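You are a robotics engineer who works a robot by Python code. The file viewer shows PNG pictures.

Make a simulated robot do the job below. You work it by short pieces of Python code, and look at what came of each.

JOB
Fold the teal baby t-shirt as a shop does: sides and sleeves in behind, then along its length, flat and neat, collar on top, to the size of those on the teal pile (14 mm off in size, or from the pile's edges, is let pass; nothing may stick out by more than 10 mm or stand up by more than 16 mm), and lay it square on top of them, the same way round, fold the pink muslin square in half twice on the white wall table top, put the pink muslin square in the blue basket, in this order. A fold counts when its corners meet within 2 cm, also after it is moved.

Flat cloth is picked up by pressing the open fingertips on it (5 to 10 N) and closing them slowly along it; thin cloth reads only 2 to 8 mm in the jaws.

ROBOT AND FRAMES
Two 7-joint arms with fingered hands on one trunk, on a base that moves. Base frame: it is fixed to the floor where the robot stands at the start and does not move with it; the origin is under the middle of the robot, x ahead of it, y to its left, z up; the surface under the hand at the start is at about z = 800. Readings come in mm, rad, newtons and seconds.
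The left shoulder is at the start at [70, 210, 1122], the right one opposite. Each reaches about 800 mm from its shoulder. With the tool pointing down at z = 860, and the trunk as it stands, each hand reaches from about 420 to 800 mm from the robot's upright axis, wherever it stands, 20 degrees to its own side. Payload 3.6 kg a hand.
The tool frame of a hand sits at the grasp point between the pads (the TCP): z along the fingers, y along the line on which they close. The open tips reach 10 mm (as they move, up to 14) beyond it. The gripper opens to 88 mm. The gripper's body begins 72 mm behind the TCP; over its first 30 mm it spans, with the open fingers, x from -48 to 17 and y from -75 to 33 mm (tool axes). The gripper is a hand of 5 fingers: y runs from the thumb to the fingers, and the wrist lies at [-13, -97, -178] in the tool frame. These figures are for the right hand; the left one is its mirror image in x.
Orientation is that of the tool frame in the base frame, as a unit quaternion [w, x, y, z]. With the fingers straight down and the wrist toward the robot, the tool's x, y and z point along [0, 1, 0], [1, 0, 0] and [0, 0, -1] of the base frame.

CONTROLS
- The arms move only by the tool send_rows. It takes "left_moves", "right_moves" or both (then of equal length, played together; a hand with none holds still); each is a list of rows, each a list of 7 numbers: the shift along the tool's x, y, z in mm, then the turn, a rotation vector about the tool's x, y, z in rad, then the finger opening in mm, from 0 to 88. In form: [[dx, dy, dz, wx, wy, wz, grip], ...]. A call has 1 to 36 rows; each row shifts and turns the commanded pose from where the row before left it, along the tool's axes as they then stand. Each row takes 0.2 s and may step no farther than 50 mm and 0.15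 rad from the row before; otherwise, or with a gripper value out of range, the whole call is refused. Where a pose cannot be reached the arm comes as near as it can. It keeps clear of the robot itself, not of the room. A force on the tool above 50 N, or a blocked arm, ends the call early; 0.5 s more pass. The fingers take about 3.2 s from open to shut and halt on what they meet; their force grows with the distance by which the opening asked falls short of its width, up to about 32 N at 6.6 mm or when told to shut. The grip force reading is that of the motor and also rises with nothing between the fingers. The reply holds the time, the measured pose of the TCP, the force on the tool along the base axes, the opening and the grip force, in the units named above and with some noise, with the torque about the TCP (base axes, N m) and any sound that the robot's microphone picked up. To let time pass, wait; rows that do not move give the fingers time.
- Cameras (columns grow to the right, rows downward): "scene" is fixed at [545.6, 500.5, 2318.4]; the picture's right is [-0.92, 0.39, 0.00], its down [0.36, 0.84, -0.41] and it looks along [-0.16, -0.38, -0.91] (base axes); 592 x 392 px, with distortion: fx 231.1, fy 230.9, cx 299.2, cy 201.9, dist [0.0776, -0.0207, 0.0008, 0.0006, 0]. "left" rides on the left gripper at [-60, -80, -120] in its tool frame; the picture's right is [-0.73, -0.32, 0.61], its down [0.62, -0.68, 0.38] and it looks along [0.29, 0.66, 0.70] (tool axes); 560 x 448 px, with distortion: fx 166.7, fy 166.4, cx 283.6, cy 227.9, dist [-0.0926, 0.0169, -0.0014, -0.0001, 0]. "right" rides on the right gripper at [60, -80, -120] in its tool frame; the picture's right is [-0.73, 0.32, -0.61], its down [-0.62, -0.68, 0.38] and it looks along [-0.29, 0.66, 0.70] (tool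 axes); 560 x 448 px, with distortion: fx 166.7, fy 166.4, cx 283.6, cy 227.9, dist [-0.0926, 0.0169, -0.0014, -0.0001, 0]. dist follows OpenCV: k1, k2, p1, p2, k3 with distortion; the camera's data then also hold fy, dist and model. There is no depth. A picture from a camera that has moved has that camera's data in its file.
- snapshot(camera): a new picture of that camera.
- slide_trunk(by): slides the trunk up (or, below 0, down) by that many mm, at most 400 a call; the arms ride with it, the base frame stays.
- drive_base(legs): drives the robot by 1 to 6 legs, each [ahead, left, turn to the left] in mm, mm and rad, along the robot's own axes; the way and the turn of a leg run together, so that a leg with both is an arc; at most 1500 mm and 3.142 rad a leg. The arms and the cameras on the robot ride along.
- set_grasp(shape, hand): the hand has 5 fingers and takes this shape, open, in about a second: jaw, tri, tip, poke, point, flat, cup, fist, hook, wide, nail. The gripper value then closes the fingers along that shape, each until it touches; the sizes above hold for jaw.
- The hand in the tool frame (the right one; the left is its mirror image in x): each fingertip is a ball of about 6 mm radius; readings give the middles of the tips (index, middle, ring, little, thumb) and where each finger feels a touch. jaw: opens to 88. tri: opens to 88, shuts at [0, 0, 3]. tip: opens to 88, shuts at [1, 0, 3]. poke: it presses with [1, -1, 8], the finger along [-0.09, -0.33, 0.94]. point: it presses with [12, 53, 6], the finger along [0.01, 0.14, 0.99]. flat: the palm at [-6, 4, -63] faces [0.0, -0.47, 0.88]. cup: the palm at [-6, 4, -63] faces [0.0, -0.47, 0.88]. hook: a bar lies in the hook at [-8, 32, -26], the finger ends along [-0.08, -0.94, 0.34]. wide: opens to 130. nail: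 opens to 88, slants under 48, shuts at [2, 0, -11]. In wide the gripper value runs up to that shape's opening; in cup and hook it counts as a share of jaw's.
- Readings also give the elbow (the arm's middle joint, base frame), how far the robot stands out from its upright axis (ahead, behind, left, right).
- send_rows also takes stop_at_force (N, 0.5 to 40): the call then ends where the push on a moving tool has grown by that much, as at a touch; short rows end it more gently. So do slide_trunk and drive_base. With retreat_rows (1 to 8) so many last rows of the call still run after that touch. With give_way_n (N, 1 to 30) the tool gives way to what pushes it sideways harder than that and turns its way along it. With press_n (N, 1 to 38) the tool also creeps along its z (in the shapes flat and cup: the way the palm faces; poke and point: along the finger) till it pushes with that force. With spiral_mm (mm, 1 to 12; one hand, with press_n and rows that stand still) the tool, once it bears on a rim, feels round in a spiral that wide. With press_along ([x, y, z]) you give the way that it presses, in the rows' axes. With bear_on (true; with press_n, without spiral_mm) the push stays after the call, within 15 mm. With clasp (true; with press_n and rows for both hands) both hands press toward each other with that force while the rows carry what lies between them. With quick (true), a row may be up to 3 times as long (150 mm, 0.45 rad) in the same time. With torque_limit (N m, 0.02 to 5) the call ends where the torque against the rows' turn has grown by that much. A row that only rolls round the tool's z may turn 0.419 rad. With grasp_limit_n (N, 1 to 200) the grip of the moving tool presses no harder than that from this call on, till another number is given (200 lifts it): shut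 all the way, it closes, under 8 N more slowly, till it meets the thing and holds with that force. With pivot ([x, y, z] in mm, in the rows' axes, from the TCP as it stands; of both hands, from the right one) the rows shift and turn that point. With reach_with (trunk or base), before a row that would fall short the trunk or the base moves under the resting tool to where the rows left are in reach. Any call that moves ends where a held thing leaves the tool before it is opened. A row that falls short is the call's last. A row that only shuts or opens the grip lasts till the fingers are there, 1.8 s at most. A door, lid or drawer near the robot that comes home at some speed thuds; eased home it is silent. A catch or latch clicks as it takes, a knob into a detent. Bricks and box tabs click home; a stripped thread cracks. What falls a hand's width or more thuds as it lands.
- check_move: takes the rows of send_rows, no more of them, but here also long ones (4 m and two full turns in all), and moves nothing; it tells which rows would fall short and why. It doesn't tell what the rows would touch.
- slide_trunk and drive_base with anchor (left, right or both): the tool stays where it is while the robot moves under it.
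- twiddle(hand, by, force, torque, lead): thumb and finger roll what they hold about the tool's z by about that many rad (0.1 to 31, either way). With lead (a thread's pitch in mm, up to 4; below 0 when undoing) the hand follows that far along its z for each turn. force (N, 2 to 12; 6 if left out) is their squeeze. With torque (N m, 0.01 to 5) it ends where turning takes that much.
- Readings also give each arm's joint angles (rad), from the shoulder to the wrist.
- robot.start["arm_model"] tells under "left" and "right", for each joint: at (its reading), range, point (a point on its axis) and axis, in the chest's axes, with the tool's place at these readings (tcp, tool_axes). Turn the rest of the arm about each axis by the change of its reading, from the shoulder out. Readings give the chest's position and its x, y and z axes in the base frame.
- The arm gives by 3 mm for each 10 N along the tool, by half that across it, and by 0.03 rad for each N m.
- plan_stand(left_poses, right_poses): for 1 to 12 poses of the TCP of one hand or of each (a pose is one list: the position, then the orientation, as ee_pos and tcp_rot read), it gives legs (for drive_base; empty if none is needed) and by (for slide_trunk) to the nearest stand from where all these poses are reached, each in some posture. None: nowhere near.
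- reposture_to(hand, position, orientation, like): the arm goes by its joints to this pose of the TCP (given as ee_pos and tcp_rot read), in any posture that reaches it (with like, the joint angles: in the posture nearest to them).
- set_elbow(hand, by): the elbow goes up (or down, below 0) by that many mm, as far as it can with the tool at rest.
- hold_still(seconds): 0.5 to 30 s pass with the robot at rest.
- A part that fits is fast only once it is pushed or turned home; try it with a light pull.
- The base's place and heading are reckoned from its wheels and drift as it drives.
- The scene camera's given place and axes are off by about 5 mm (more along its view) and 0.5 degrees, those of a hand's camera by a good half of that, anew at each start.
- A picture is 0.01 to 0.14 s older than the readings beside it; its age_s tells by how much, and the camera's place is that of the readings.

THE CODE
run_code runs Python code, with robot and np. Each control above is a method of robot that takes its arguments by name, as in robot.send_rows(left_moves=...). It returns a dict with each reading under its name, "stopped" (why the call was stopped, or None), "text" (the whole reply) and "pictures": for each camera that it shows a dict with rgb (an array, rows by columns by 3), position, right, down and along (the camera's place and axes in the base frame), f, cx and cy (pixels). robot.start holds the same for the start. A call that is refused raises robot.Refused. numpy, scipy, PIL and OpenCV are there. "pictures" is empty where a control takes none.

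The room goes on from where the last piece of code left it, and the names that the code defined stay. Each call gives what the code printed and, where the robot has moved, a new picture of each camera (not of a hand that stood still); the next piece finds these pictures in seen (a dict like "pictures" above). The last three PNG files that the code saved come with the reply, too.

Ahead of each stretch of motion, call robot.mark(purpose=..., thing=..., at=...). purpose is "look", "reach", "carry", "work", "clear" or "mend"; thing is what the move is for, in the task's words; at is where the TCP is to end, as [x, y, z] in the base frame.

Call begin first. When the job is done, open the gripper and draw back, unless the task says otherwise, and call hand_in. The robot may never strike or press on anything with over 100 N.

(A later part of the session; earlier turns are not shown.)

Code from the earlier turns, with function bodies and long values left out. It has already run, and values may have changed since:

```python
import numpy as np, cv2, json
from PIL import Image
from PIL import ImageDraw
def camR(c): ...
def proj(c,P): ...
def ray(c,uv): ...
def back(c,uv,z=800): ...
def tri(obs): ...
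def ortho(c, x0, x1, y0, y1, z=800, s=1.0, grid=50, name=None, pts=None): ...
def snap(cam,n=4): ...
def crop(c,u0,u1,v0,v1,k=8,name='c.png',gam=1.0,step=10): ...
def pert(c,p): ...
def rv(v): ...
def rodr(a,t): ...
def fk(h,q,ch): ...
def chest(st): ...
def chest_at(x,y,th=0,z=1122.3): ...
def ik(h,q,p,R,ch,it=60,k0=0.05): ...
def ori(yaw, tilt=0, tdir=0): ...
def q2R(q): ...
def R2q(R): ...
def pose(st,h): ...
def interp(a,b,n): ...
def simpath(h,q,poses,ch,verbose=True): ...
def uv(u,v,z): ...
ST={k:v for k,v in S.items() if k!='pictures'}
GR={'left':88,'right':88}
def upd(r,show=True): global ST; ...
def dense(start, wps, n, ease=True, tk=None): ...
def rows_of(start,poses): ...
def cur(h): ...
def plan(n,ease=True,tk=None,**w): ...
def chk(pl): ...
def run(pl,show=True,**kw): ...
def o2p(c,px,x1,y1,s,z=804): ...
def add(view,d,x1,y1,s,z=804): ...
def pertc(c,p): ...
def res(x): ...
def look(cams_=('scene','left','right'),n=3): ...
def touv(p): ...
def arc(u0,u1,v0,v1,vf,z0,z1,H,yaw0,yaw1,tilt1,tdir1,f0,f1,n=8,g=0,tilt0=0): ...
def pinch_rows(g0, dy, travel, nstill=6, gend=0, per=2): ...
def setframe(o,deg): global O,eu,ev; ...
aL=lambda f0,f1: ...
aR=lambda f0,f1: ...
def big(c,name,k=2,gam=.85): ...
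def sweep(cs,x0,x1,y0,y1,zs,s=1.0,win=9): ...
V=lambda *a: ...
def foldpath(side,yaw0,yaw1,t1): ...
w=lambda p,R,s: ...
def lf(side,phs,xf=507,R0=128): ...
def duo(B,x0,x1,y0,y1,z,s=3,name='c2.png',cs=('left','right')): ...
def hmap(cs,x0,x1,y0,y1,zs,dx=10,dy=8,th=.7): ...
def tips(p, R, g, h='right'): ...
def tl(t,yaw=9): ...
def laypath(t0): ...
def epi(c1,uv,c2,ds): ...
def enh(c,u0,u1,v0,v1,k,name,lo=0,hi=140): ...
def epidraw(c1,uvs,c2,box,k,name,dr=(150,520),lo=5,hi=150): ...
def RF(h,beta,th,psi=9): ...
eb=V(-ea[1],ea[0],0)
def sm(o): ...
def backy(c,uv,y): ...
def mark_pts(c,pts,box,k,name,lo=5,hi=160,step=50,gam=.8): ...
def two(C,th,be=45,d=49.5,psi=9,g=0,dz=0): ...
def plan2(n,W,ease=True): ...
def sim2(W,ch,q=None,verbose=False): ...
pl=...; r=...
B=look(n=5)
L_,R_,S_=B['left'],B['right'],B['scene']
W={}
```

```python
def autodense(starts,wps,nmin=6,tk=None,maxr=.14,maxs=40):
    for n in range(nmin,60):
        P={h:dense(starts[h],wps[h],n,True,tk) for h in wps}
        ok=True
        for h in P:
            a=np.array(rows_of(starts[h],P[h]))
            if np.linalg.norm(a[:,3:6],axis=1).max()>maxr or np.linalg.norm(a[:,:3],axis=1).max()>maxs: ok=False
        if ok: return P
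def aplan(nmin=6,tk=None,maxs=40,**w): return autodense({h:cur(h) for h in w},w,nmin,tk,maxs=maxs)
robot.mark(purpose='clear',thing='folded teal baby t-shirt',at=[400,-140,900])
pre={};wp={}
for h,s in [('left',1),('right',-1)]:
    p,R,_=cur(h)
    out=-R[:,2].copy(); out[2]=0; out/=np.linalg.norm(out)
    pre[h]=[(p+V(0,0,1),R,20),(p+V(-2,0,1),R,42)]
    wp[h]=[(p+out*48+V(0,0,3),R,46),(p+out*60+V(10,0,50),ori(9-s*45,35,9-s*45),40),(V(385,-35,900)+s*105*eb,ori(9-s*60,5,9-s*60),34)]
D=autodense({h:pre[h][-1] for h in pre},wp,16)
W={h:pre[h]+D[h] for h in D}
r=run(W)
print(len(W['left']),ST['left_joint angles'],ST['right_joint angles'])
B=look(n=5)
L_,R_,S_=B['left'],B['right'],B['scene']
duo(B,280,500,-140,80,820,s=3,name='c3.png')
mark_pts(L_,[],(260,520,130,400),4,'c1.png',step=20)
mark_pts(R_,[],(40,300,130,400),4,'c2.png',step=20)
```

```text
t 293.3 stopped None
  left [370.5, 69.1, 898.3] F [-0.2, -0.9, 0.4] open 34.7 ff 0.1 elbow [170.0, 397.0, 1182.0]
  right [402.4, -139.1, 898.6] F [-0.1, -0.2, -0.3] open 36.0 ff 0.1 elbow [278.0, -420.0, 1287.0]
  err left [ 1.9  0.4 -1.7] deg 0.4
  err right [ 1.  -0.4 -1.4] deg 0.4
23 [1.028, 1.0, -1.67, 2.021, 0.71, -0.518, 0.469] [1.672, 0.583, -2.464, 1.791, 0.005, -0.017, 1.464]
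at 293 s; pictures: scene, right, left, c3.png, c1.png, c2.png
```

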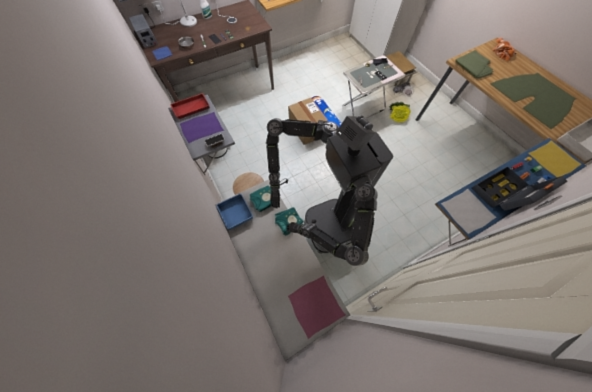

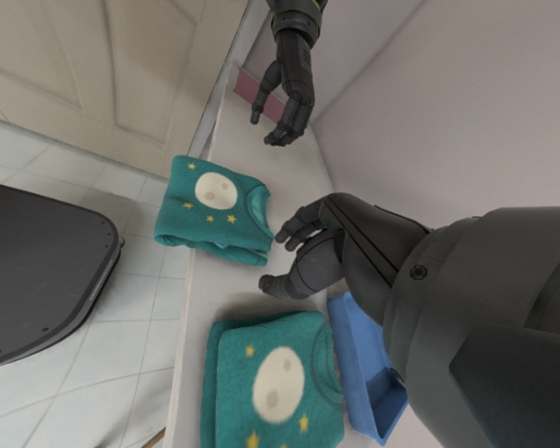

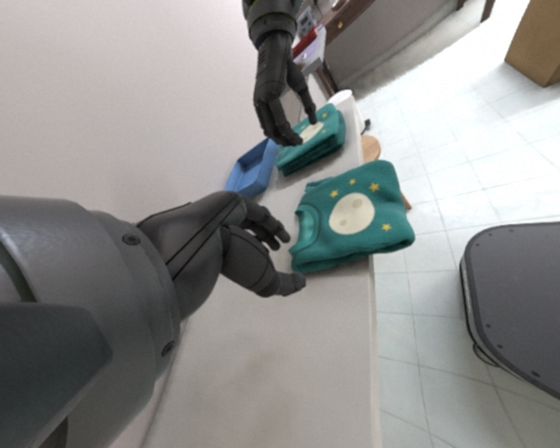

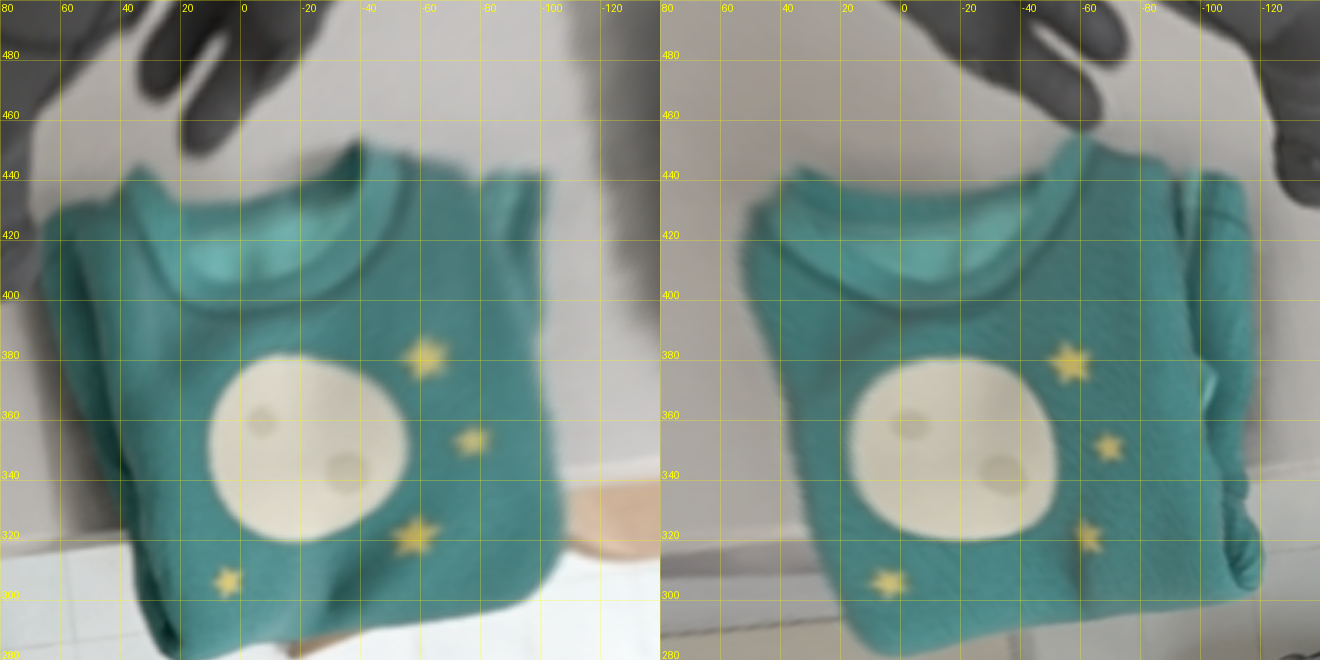

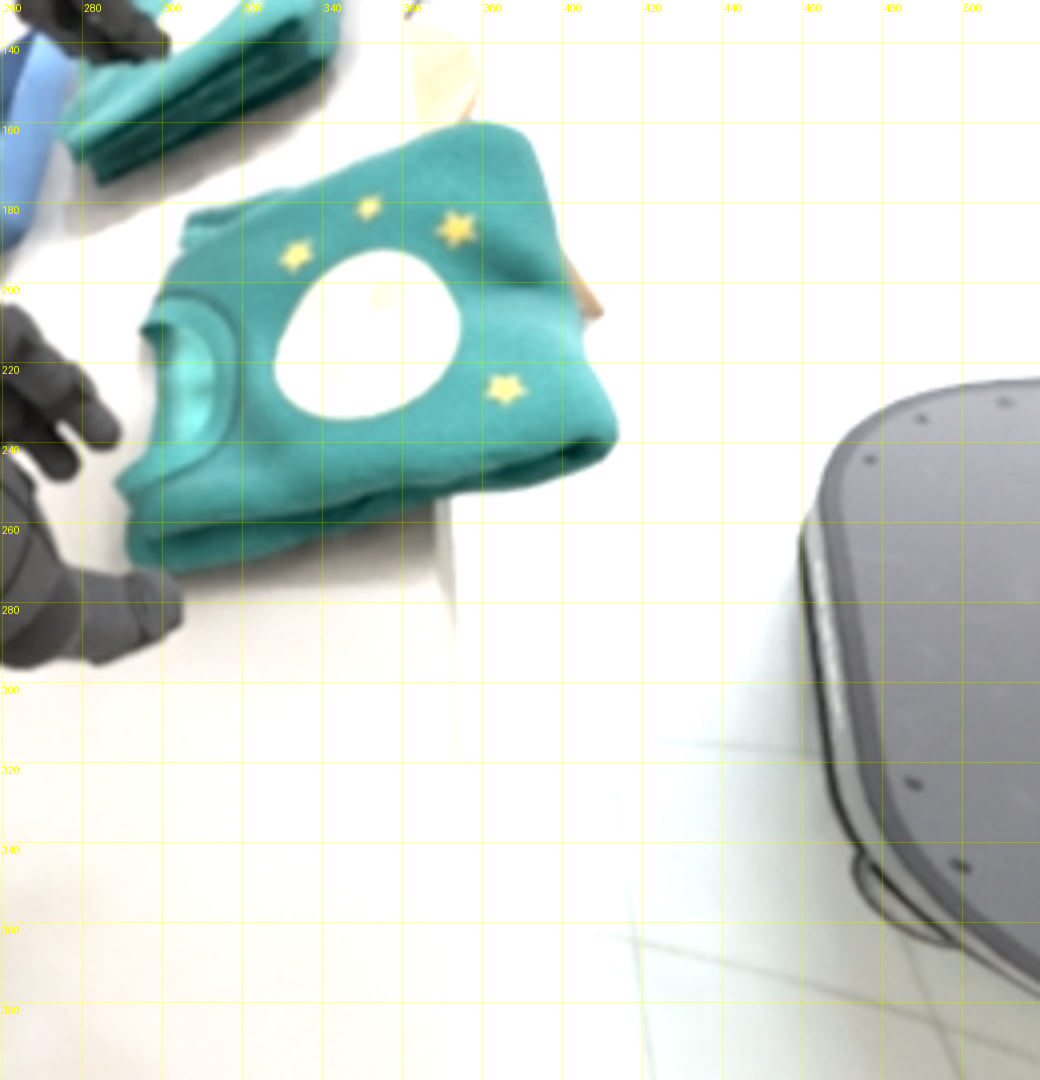

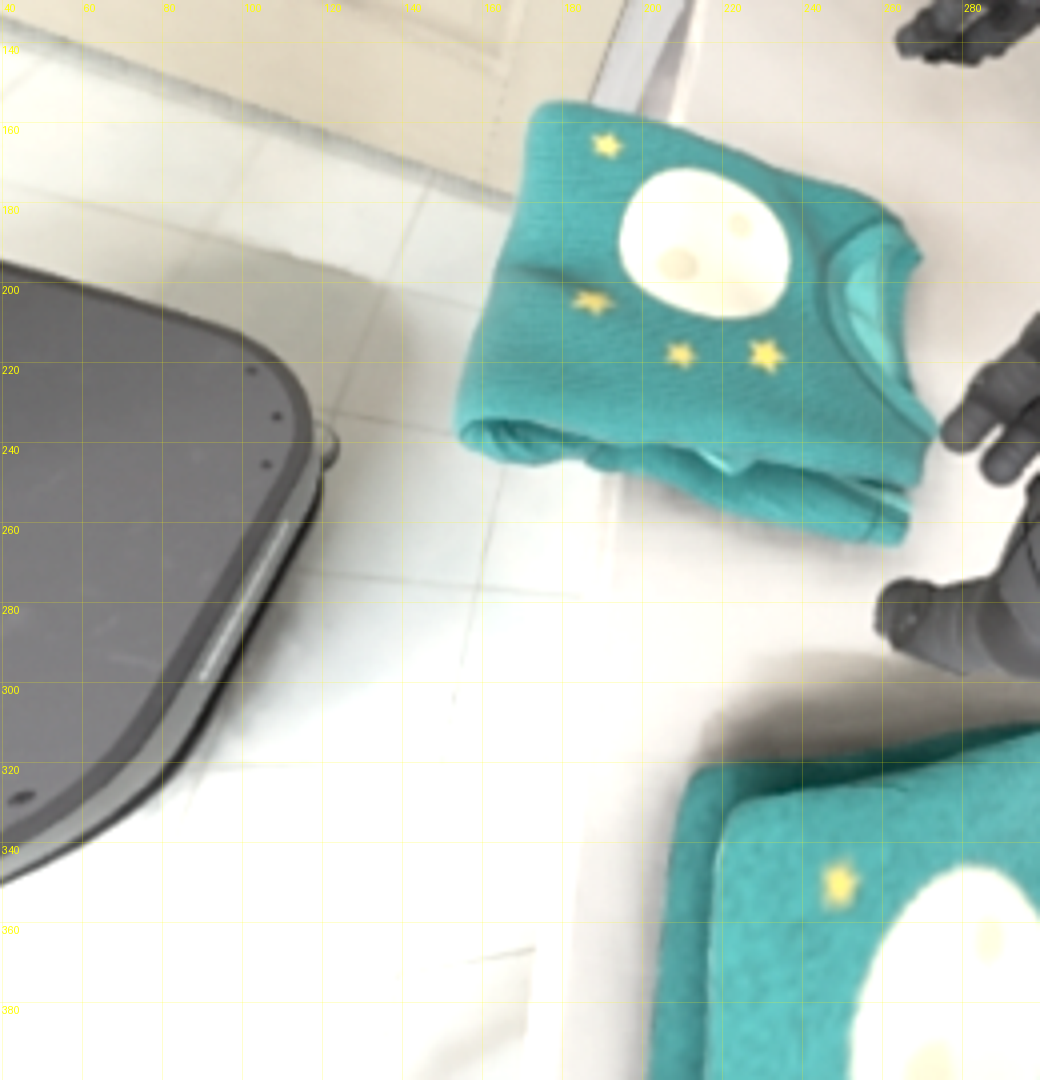

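```python
Bf=look(n=8)
L_,R_,S_=Bf['left'],Bf['right'],Bf['scene']
hmap([L_,R_],280,460,-120,70,np.arange(796,850,1.),dx=10,dy=8,th=.6)
for nm,a,b in [('star s',(385.7,226.3),(191,165.7)),('star b',(373.5,186.5),(187.5,204.7)),('star m',(351.7,181.3),(209.3,218)),('star t',(333.5,193.3),(230.5,218.3)),('neckL',(288.5,250.5),(270,193.7)),('neckR',(294.5,211.5),(273.5,237.5)),('hemR',(306,182.7),(265,265)),('shR',(303,195),(269,250))]:
    print(nm,tri([(L_,a),(R_,b)]))
mark_pts(L_,[],(280,420,150,285),8,'c1.png',step=10,hi=140)
mark_pts(R_,[],(145,285,145,280),8,'c2.png',step=10,hi=140)
duo(Bf,270,480,-140,80,810,s=3,name='c3.png')
```

```text
70   62   54   46   38   30   22   14    6   -2  -10  -18  -26  -34  -42  -50  -58  -66  -74  -82  -90  -98 -106 -114
460    .    .    .   -4   -4    .    6    1    0    1    2    2    4    6    .    1   11   11   10   10    8   14   15   -3
450    .    .    .   20   19   19    .    .    3    3    3    3    4    5    .    .    .    9    9    .    .   15   16    .
440    .   12   16   20   20   18    .   10    6    6    6    6    6    8   14    .   16   16    .    .    .   15   15    .
430    .    .   12    .    .    .    .   11   10   10   10   10   13   16    8   18   18    .    .    .    .    .    .    7
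420    .    .    .    .    .   25    .   16   15   11   11   12   16   17   19   19   19    .   22   33    8    .    6    6
410    7    7   17    .    .    .    .   15   15   13   11   14   16   18   19   19    .    .   23    8    9   19   19   -4
400    6    6   17   16   32    .   16   15   16   17   15   15   18   18   19    0    .   24   24   32   20   20    .   -2
390    4    4   15   15   33    .    .   16   18   20   22   21   20   20   21   23   24   24   24    .    .    0    .    4
380    2    3    5   14   30    .   21   24   24   23   22   21   20   20   21   23   23   24   24   26    .    .    .    6
370    1    .    6   13    .    .    .   24   24   24   22   21   20   21   22   23   23   24   24    .    .    .    .    7
360    1    1    .    .   14    .   24   24   24   24   22   21   20   22   22   23   23   24   25   26   29    .    .    8
350    1    1    9    .    7    7    .   24   24   24   22   21   21   21   22   22   23   24   25   25    .    .    .   14
340    0    1    .    .    8    7   31   24   24   23   22   21   21   20   19   20   21   23   25   25    .    .   14   14
330    .    .    .    .    .   15    .   23   23   22   21   19   13   14   16   18   18   19   20   23   24    .    .   15
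320    .    .    .    .    .   15    .    .   22   21   20   19   14   12   14   15   16   18   46   46   26    .    .    .
310    .    .    .    .    .   14    .    .   20   19   19   17    .    .    .    .    .   17   17   20   18    .    .    .
300    .    .    .    .   12   12    .    .   20   19   19    .    .    .    1   49    5    5    9    9    9    .    .    5
290    .    .    .    .    .   12   12    .    .    4    3    4   32   31   43   15   13   -1   28    9    2    1    5    5
star s (array([305.5,   3.4, 820.1]), [array([ 0.4, -0.1]), array([0.3, 0.1])])
star b (array([321.3, -60.8, 817.6]), [array([ 0.6, -0.1]), array([0.6, 0.1])])
star m (array([350. , -72.8, 825. ]), [array([ 0.6, -0.1]), array([0.7, 0.1])])
star t (array([377.9, -59.2, 823.1]), [array([ 0.6, -0. ]), array([0.7, 0. ])])
neckL (array([444.4,  34. , 819. ]), [array([0., 0.]), array([ 0., -0.])])
neckR (array([465.6, -50.5, 805.9]), [array([0.5, 0.1]), array([ 0.5, -0.1])])
hemR (array([ 446.1, -108.8,  814.2]), [array([1. , 0.1]), array([ 1.3, -0.2])])
shR (array([451. , -81.9, 812. ]), [array([-0.2, -0. ]), array([-0.3,  0. ])])
at 293 s; pictures: c1.png, c2.png, c3.png
```

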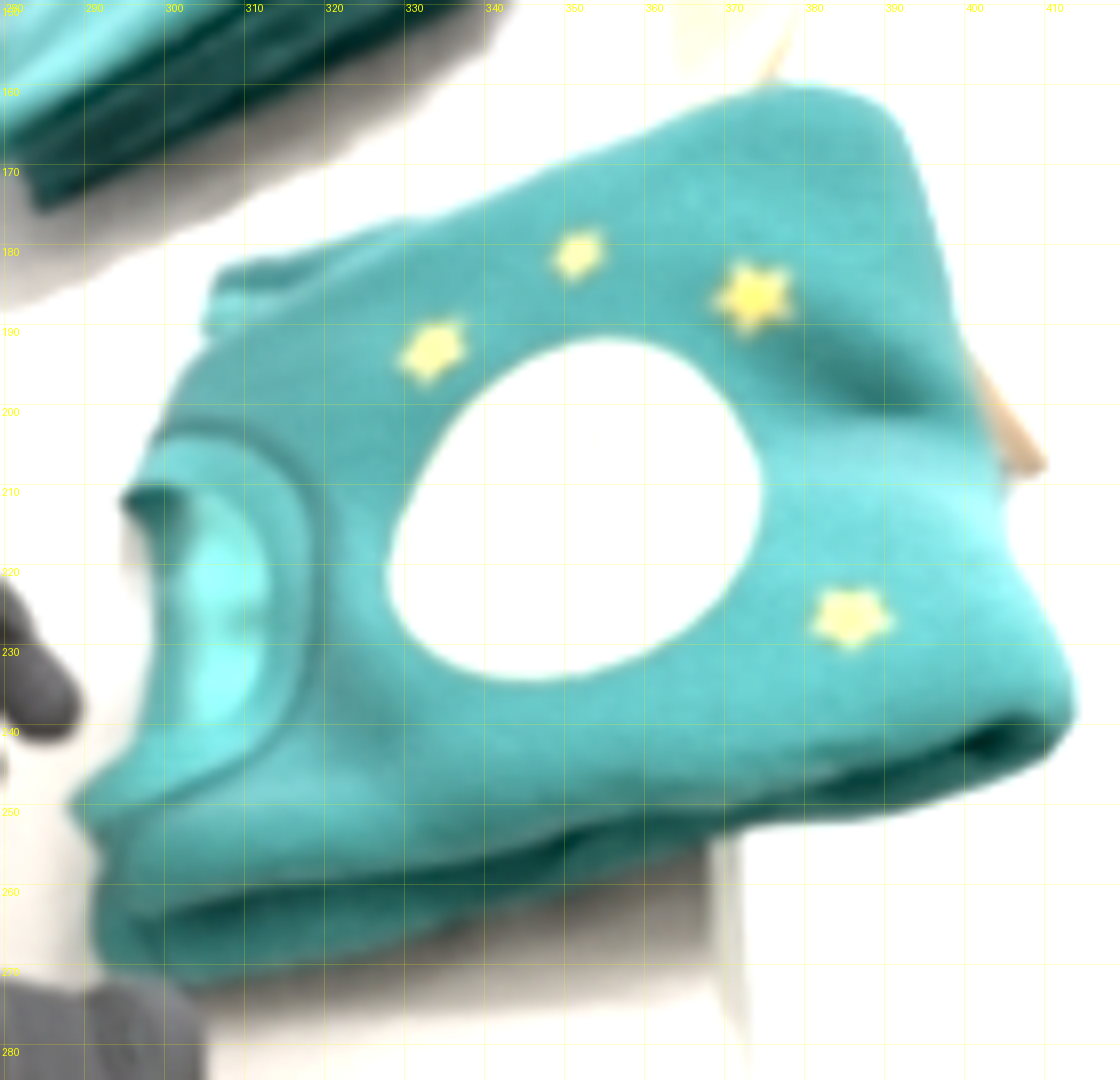

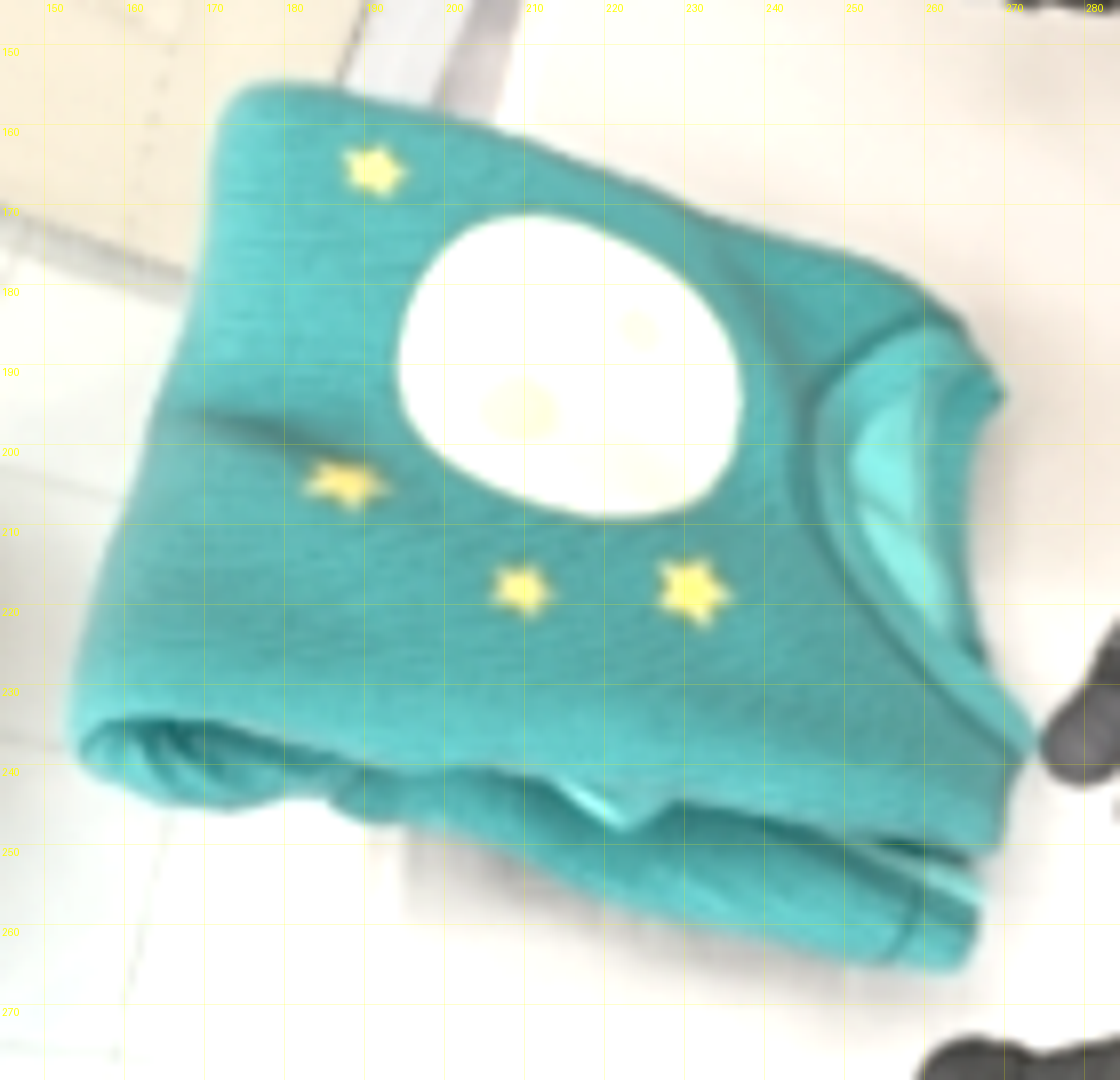

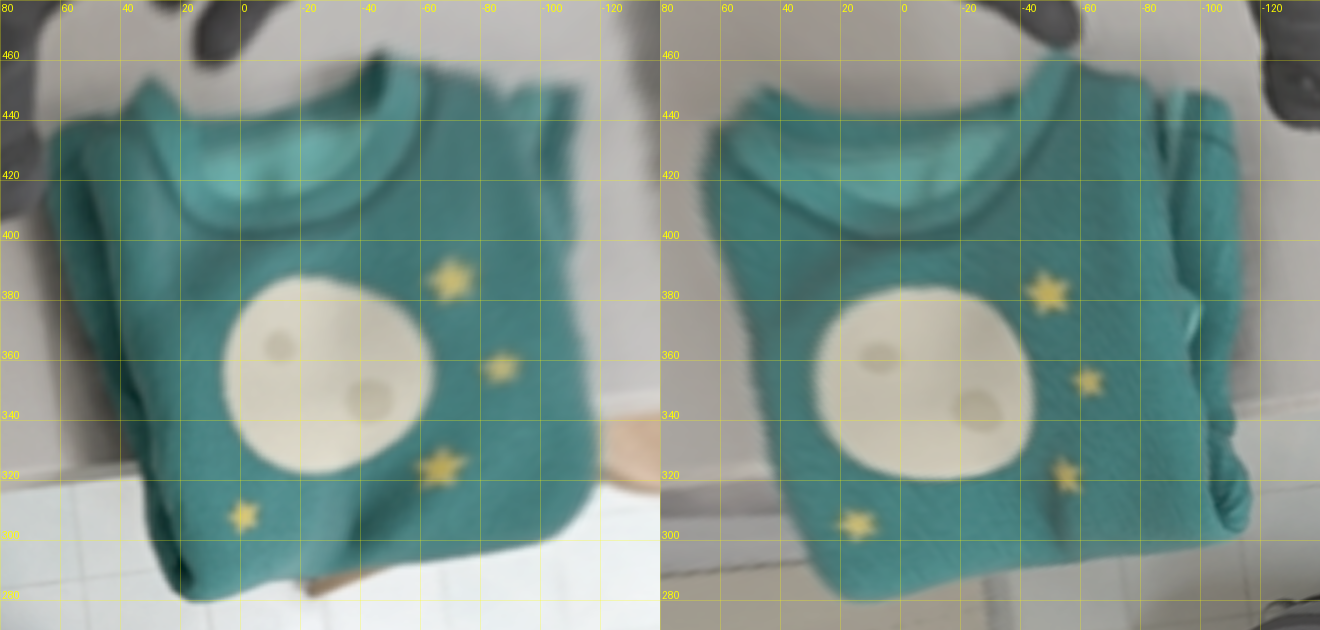

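```python
PA=11.
def P_(u,v,z,a=None):
    a=np.radians(PA if a is None else a); return V(u*np.cos(a)-v*np.sin(a),u*np.sin(a)+v*np.cos(a),z)
def UV(p,a=None):
    a=np.radians(PA if a is None else a); p=np.array(p,float); return np.stack([p[...,0]*np.cos(a)+p[...,1]*np.sin(a),-p[...,0]*np.sin(a)+p[...,1]*np.cos(a),p[...,2]],-1)
FT={'left':np.array([[-9.8,80.1,-21.6],[9.2,88.7,-17.8],[27.7,82.2,-20.4],[46.7,63.3,-31.0],[-34.2,48.3,-38.7]])}
FT['right']=FT['left']*[-1,1,1]
def flatpose(h,tip,head,tilt):
    R=ori(head,tilt,head); return (np.array(tip,float)-R@FT[h][1],R,88)
def ftips(h,ps): return UV(ps[0]+FT[h]@ps[1].T).round().tolist()
def rot_ortho(B,u0,u1,v0,v1,z,s=3,name='c3.png',cs=('left','right'),a=None,gam=.75,grid=20,rect=None):
    H=int((u1-u0)*s);W=int((v1-v0)*s); I=Image.new('RGB',(W*len(cs),H))
    U=u1-(np.arange(H)+.5)/s; Vv=v1-(np.arange(W)+.5)/s
    UU,VV=np.meshgrid(U,Vv,indexing='ij'); aa=np.radians(PA if a is None else a)
    zs=z if hasattr(z,'__len__') else [z]*len(cs)
    for k,cn in enumerate(cs):
        P=np.stack([UU*np.cos(aa)-VV*np.sin(aa),UU*np.sin(aa)+VV*np.cos(aa),np.full((H,W),float(zs[k]))],-1)
        c=B[cn]; uv_=proj(c,P).astype(np.float32)
        im=cv2.remap((255*(c['rgb']/255.)**gam).astype(np.uint8),uv_[...,0],uv_[...,1],cv2.INTER_CUBIC)
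        J=Image.fromarray(im); d=ImageDraw.Draw(J,'RGBA')
        for u in range(int(np.ceil(u0/grid))*grid,int(u1)+1,grid): d.line([(0,(u1-u)*s),(W,(u1-u)*s)],fill=(255,255,0,60)); d.text((2,(u1-u)*s-11),str(u),fill=(255,255,0,255))
        for v in range(int(np.ceil(v0/grid))*grid,int(v1)+1,grid): d.line([((v1-v)*s,0),((v1-v)*s,H)],fill=(255,255,0,60)); d.text(((v1-v)*s+2,2),str(v),fill=(255,255,0,255))
        if rect: d.rectangle([(v1-rect[3])*s,(u1-rect[1])*s,(v1-rect[2])*s,(u1-rect[0])*s],outline=(255,0,0,200))
        I.paste(J,(W*k,0))
    I.save(name)
rot_ortho(Bf,255,465,-210,10,808,name='c1.png',rect=(277,444,-169,-30))
rot_ortho(Bf,255,465,-210,10,818,name='c2.png',rect=(277,444,-169,-30))
lp=flatpose('left',P_(392,-108,826),PA-90,12); rp=flatpose('right',P_(392,-207,809),PA+90,-8)
print(ftips('left',lp),ftips('right',rp))
simpath('left',ST['left_joint angles'],[lp[:2],flatpose('left',P_(392,-160,818),PA-90,29.5)[:2],flatpose('left',P_(400,0,809),PA-90,0)[:2]],chest(ST))
simpath('right',ST['right_joint angles'],[rp[:2],flatpose('right',P_(392,-169,816),PA+90,-8)[:2],flatpose('right',P_(392,-40,818),PA+90,25)[:2]],chest(ST));
```

```text
[[373.0, -99.0, 828.0], [392.0, -108.0, 826.0], [411.0, -101.0, 827.0], [430.0, -80.0, 834.0], [349.0, -64.0, 838.0]] [[373.0, -215.0, 814.0], [392.0, -207.0, 809.0], [411.0, -213.0, 812.0], [430.0, -230.0, 826.0], [349.0, -244.0, 835.0]]
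left [381.  49. 790.] err 0.0 q [1.34, 0.53, -2.48, 1.41, 0.75, 0.38, 0.45] marg 0.08 elbow [ 272.  292. 1197.]
left [393. -17. 759.] err 0.0 q [0.93, 0.45, -2.03, 1.01, 0.4, 0.66, 0.57] marg 0.54 elbow [ 233.  262. 1099.]
left [367. 162. 791.] err 0.0 q [1.35, 0.79, -2.39, 1.48, -0.21, 0.32, 1.19] marg 0.18 elbow [ 230.  357. 1212.]
right [ 432. -219.  804.] err 0.0 q [1.32, 0.51, -2.21, 1.16, -0.72, 0.68, 1.5] marg 0.36 elbow [ 279. -396. 1196.]
right [ 425. -182.  811.] err 0.0 q [1.32, 0.48, -2.16, 1.23, -0.86, 0.65, 1.67] marg 0.41 elbow [ 283. -387. 1195.]
right [397. -38. 764.] err 0.0 q [0.81, 0.16, -1.52, 0.59, -0.63, 1.01, 1.07] marg 0.40 elbow [ 235. -289. 1071.]
at 293 s; pictures: c1.png, c2.png
```

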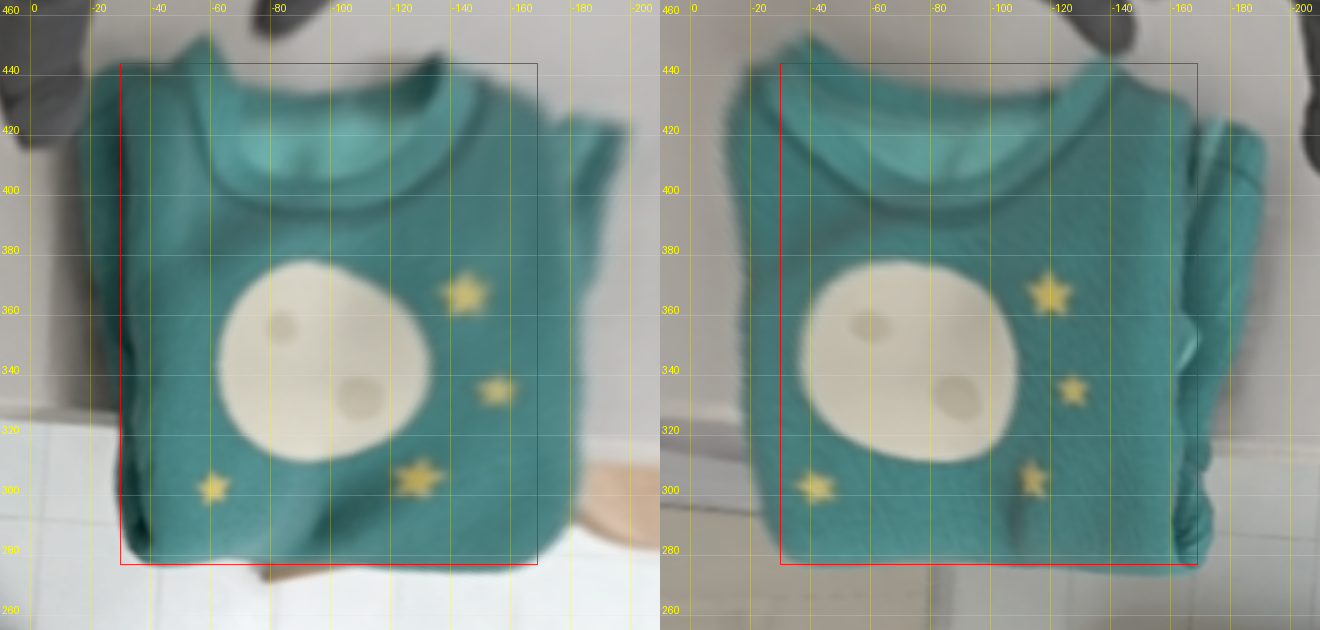

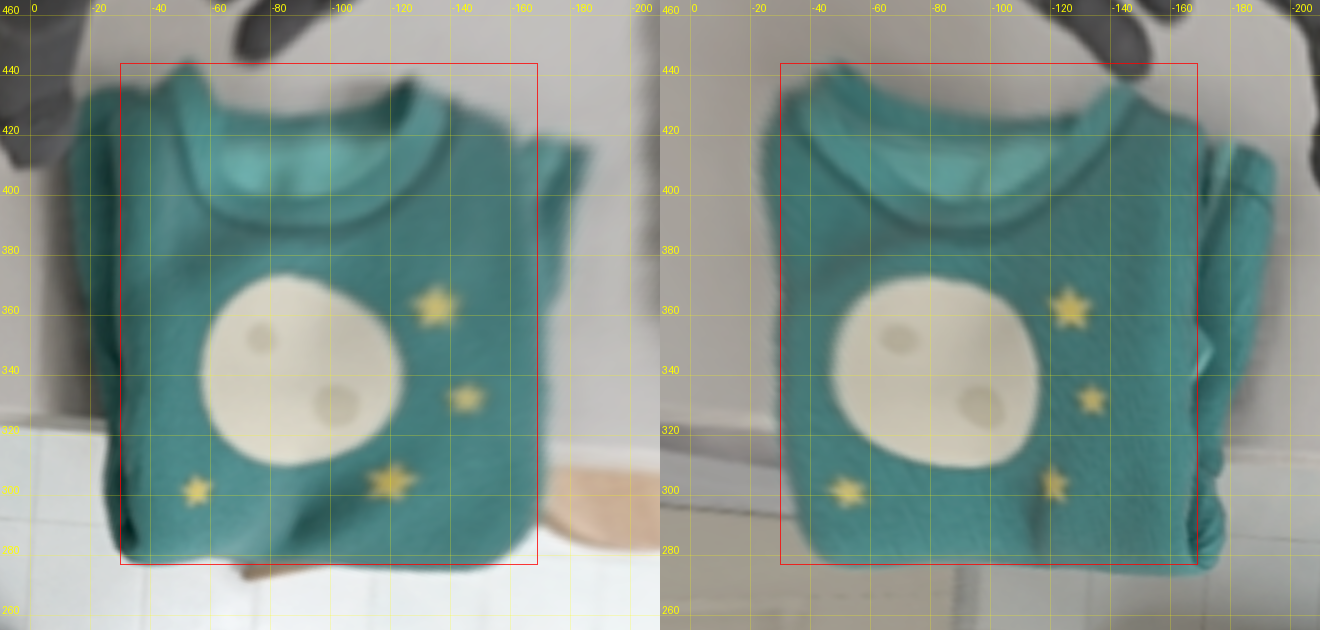

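```python
robot.mark(purpose='mend',thing='hem flap of the teal baby t-shirt',at=[432,-219,804])
for h in ['left','right']:
    r=upd(robot.set_grasp(shape='flat',hand=h),False); GR[h]=88.
lp=flatpose('left',P_(385,-105,830),PA-90,12); rp=flatpose('right',P_(392,-206,810),PA+90,-8)
lp0=flatpose('left',P_(385,-95,860),PA-87,10); rp0=flatpose('right',P_(392,-200,850),PA+87,-6)
pl=aplan(10,left=[lp0,lp],right=[rp0,rp])
chk(pl)
r=run(pl)
for h in ['left','right']: print(h,UV(pose(ST,h)[0]+np.array(ST[h+'_fingertips'])@pose(ST,h)[1].T).round(1).tolist())
B=look(n=5)
L_,R_,S_=B['left'],B['right'],B['scene']
mark_pts(L_,[],(230,480,90,330),4,'c1.png',step=20)
mark_pts(R_,[],(80,330,90,330),4,'c2.png',step=20)
```

```text
left_moves max step 18.7 rot 0.100
right_moves max step 21.5 rot 0.118
every row is in reach
left fingertips at the last pose, as now bent (base frame): [[377.0, -25.0, 830.0], [397.0, -30.0, 828.0], [413.0, -19.0, 830.0], [428.0, 5.0, 836.0], [345.0, 6.0, 842.0]]
right fingertips at the last pose, as now bent (base frame): [[407.0, -140.0, 813.0], [425.0, -133.0, 803.0], [444.0, -137.0, 807.0], [465.0, -146.0, 823.0], [385.0, -176.0, 836.0]]
t 297.6 stopped None
  left [372.0, 50.5, 794.3] F [0.4, -0.9, 0.3] open 80.6 ff 0.0 elbow [269.0, 298.0, 1204.0]
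  right [432.3, -217.6, 804.7] F [-0.3, -0.2, 0.2] open 0.0 ff 0.0 elbow [287.0, -384.0, 1214.0]
  err left [-1.1  0.3  0.2] deg 0.3
  err right [-0.   0.2 -0. ] deg 0.2
left [[364.7, -97.3, 830.6], [383.7, -105.5, 827.7], [402.1, -97.2, 829.6], [420.5, -76.6, 837.0], [340.4, -60.3, 842.3]]
right [[372.2, -213.2, 813.7], [391.3, -206.1, 807.9], [411.0, -211.8, 813.8], [429.8, -229.8, 825.9], [348.8, -242.5, 837.8]]
at 298 s; pictures: scene, right, left, c1.png, c2.png
```

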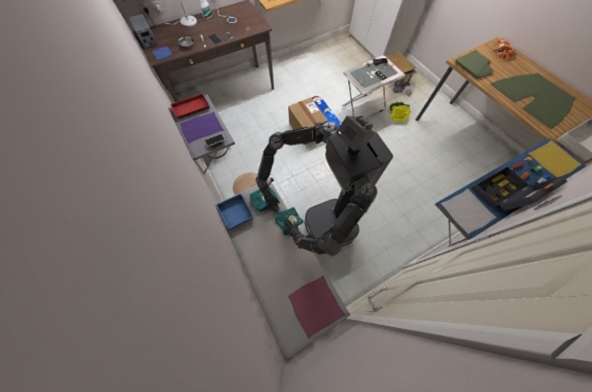

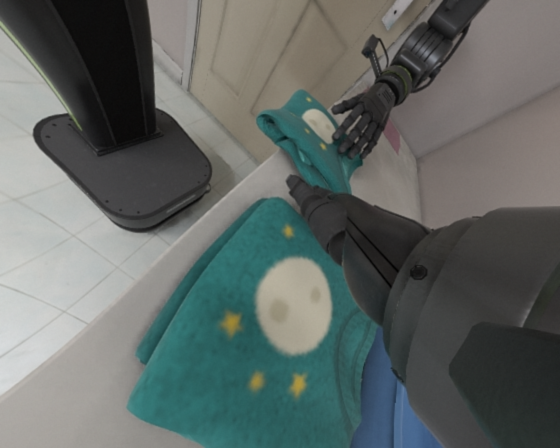

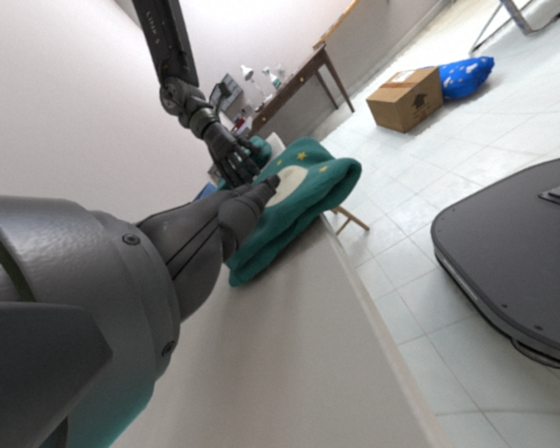

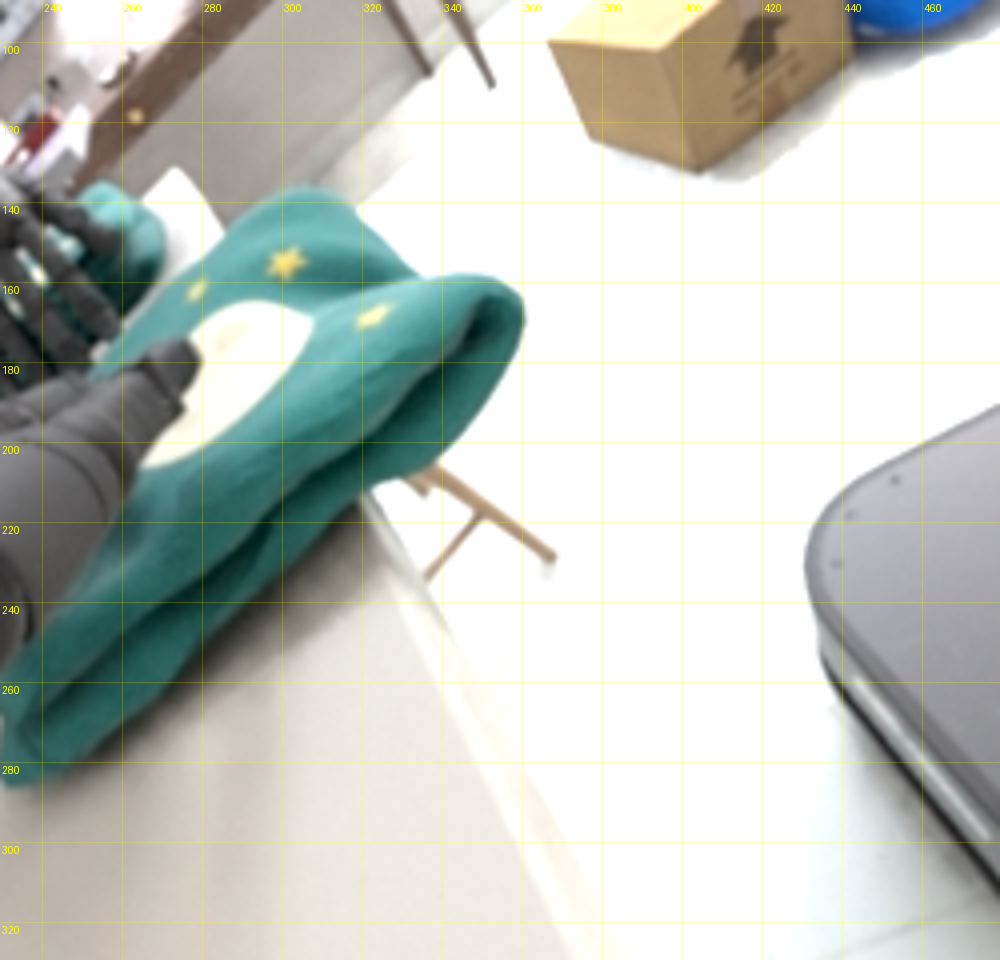

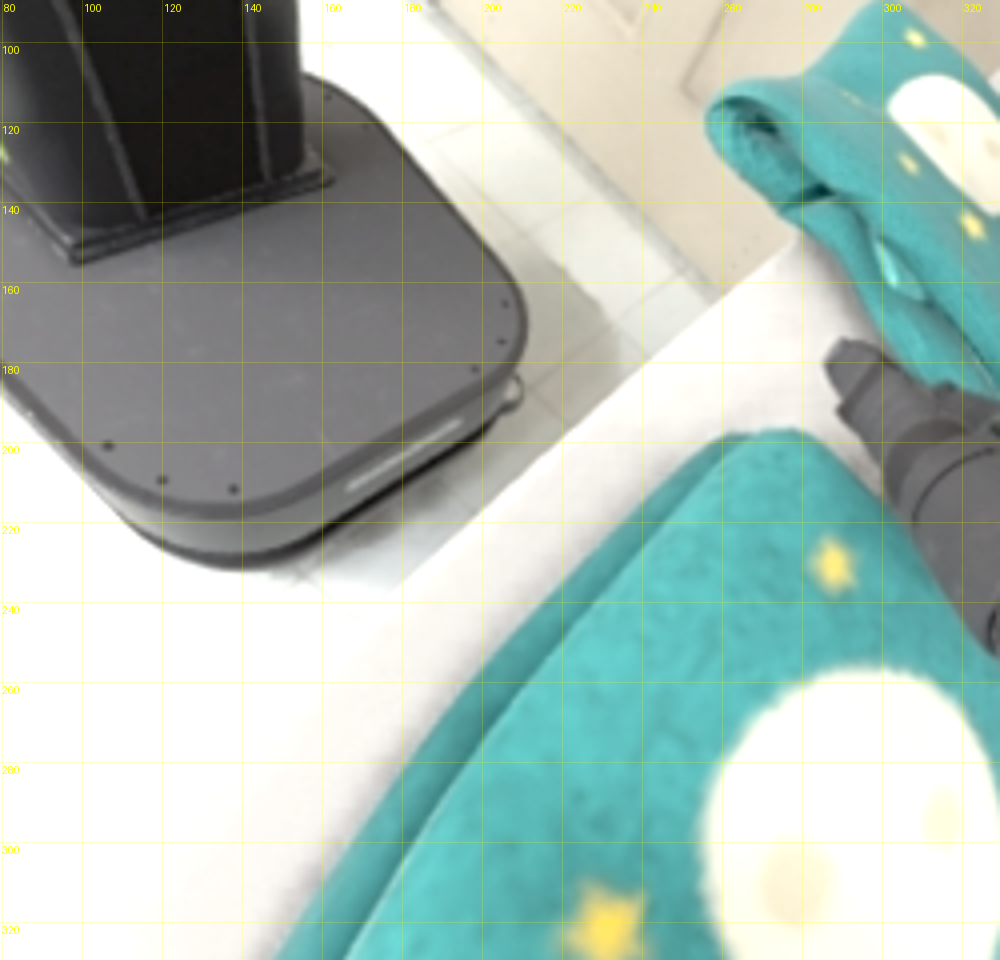

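```python
robot.mark(purpose='mend',thing='hem flap of the teal baby t-shirt',at=[424,-178,810])
p,R,_=cur('left')
pl={'left':[(p+V(0,0,-4*i),R,88) for i in range(1,6)]}
r=run(pl,stop_at_force=3)
def tipsnow(h): return UV(pose(ST,h)[0]+np.array(ST[h+'_fingertips'])@pose(ST,h)[1].T).round(1).tolist()
print(tipsnow('left'))
fr=lambda u,v,z,t=-8: flatpose('right',P_(u,v,z),PA+90,t)
pl=plan(12,right=[fr(393,-195,809.5),fr(393,-184,812),fr(393,-173,815),fr(393,-167,816)])
r=run(pl)
print(tipsnow('right'))
B=look(n=5)
L_,R_,S_=B['left'],B['right'],B['scene']
mark_pts(L_,[],(190,380,110,300),5,'c1.png',step=20)
mark_pts(R_,[],(220,400,60,240),6,'c2.png',step=20)
rot_ortho(B,255,465,-230,10,812,s=4,name='c3.png',cs=('scene',),rect=(277,444,-169,-30))
```

```text
t 299.6 stopped stopped in row 5 (left hand): the force on the tool changed by as much as was asked; the commanded pose now lies on the row's line, as far along as the tool got
  left [372.1, 49.9, 777.5] F [0.6, -0.7, 2.0] open 0.0 ff 0.1 elbow [260.0, 301.0, 1182.0]
  right [432.4, -217.6, 804.9] F [-0.3, -0.2, 0.4] open 0.0 ff 0.1 elbow [287.0, -384.0, 1214.0]
  err left [ 0.1 -0.6  3.2] deg 0.3
[[366.0, -96.5, 814.4], [384.4, -106.4, 812.7], [403.3, -97.4, 813.8], [420.6, -76.9, 820.5], [340.4, -60.8, 825.6]]
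t 302.7 stopped None
  left [372.1, 50.2, 777.7] F [0.7, -1.0, 2.8] open 0.0 ff 0.1 elbow [260.0, 301.0, 1182.0]
  right [426.2, -179.6, 810.4] F [0.1, -0.3, 0.1] open 0.0 ff 0.0 elbow [287.0, -378.0, 1208.0]
  err right [ 0.4 -0.2 -0.3] deg 0.2
[[373.4, -174.7, 819.4], [392.5, -167.6, 813.6], [412.2, -173.4, 819.5], [431.0, -191.4, 831.6], [350.0, -204.0, 843.5]]
at 303 s; pictures: scene, right, left, c1.png, c2.png, c3.png
```

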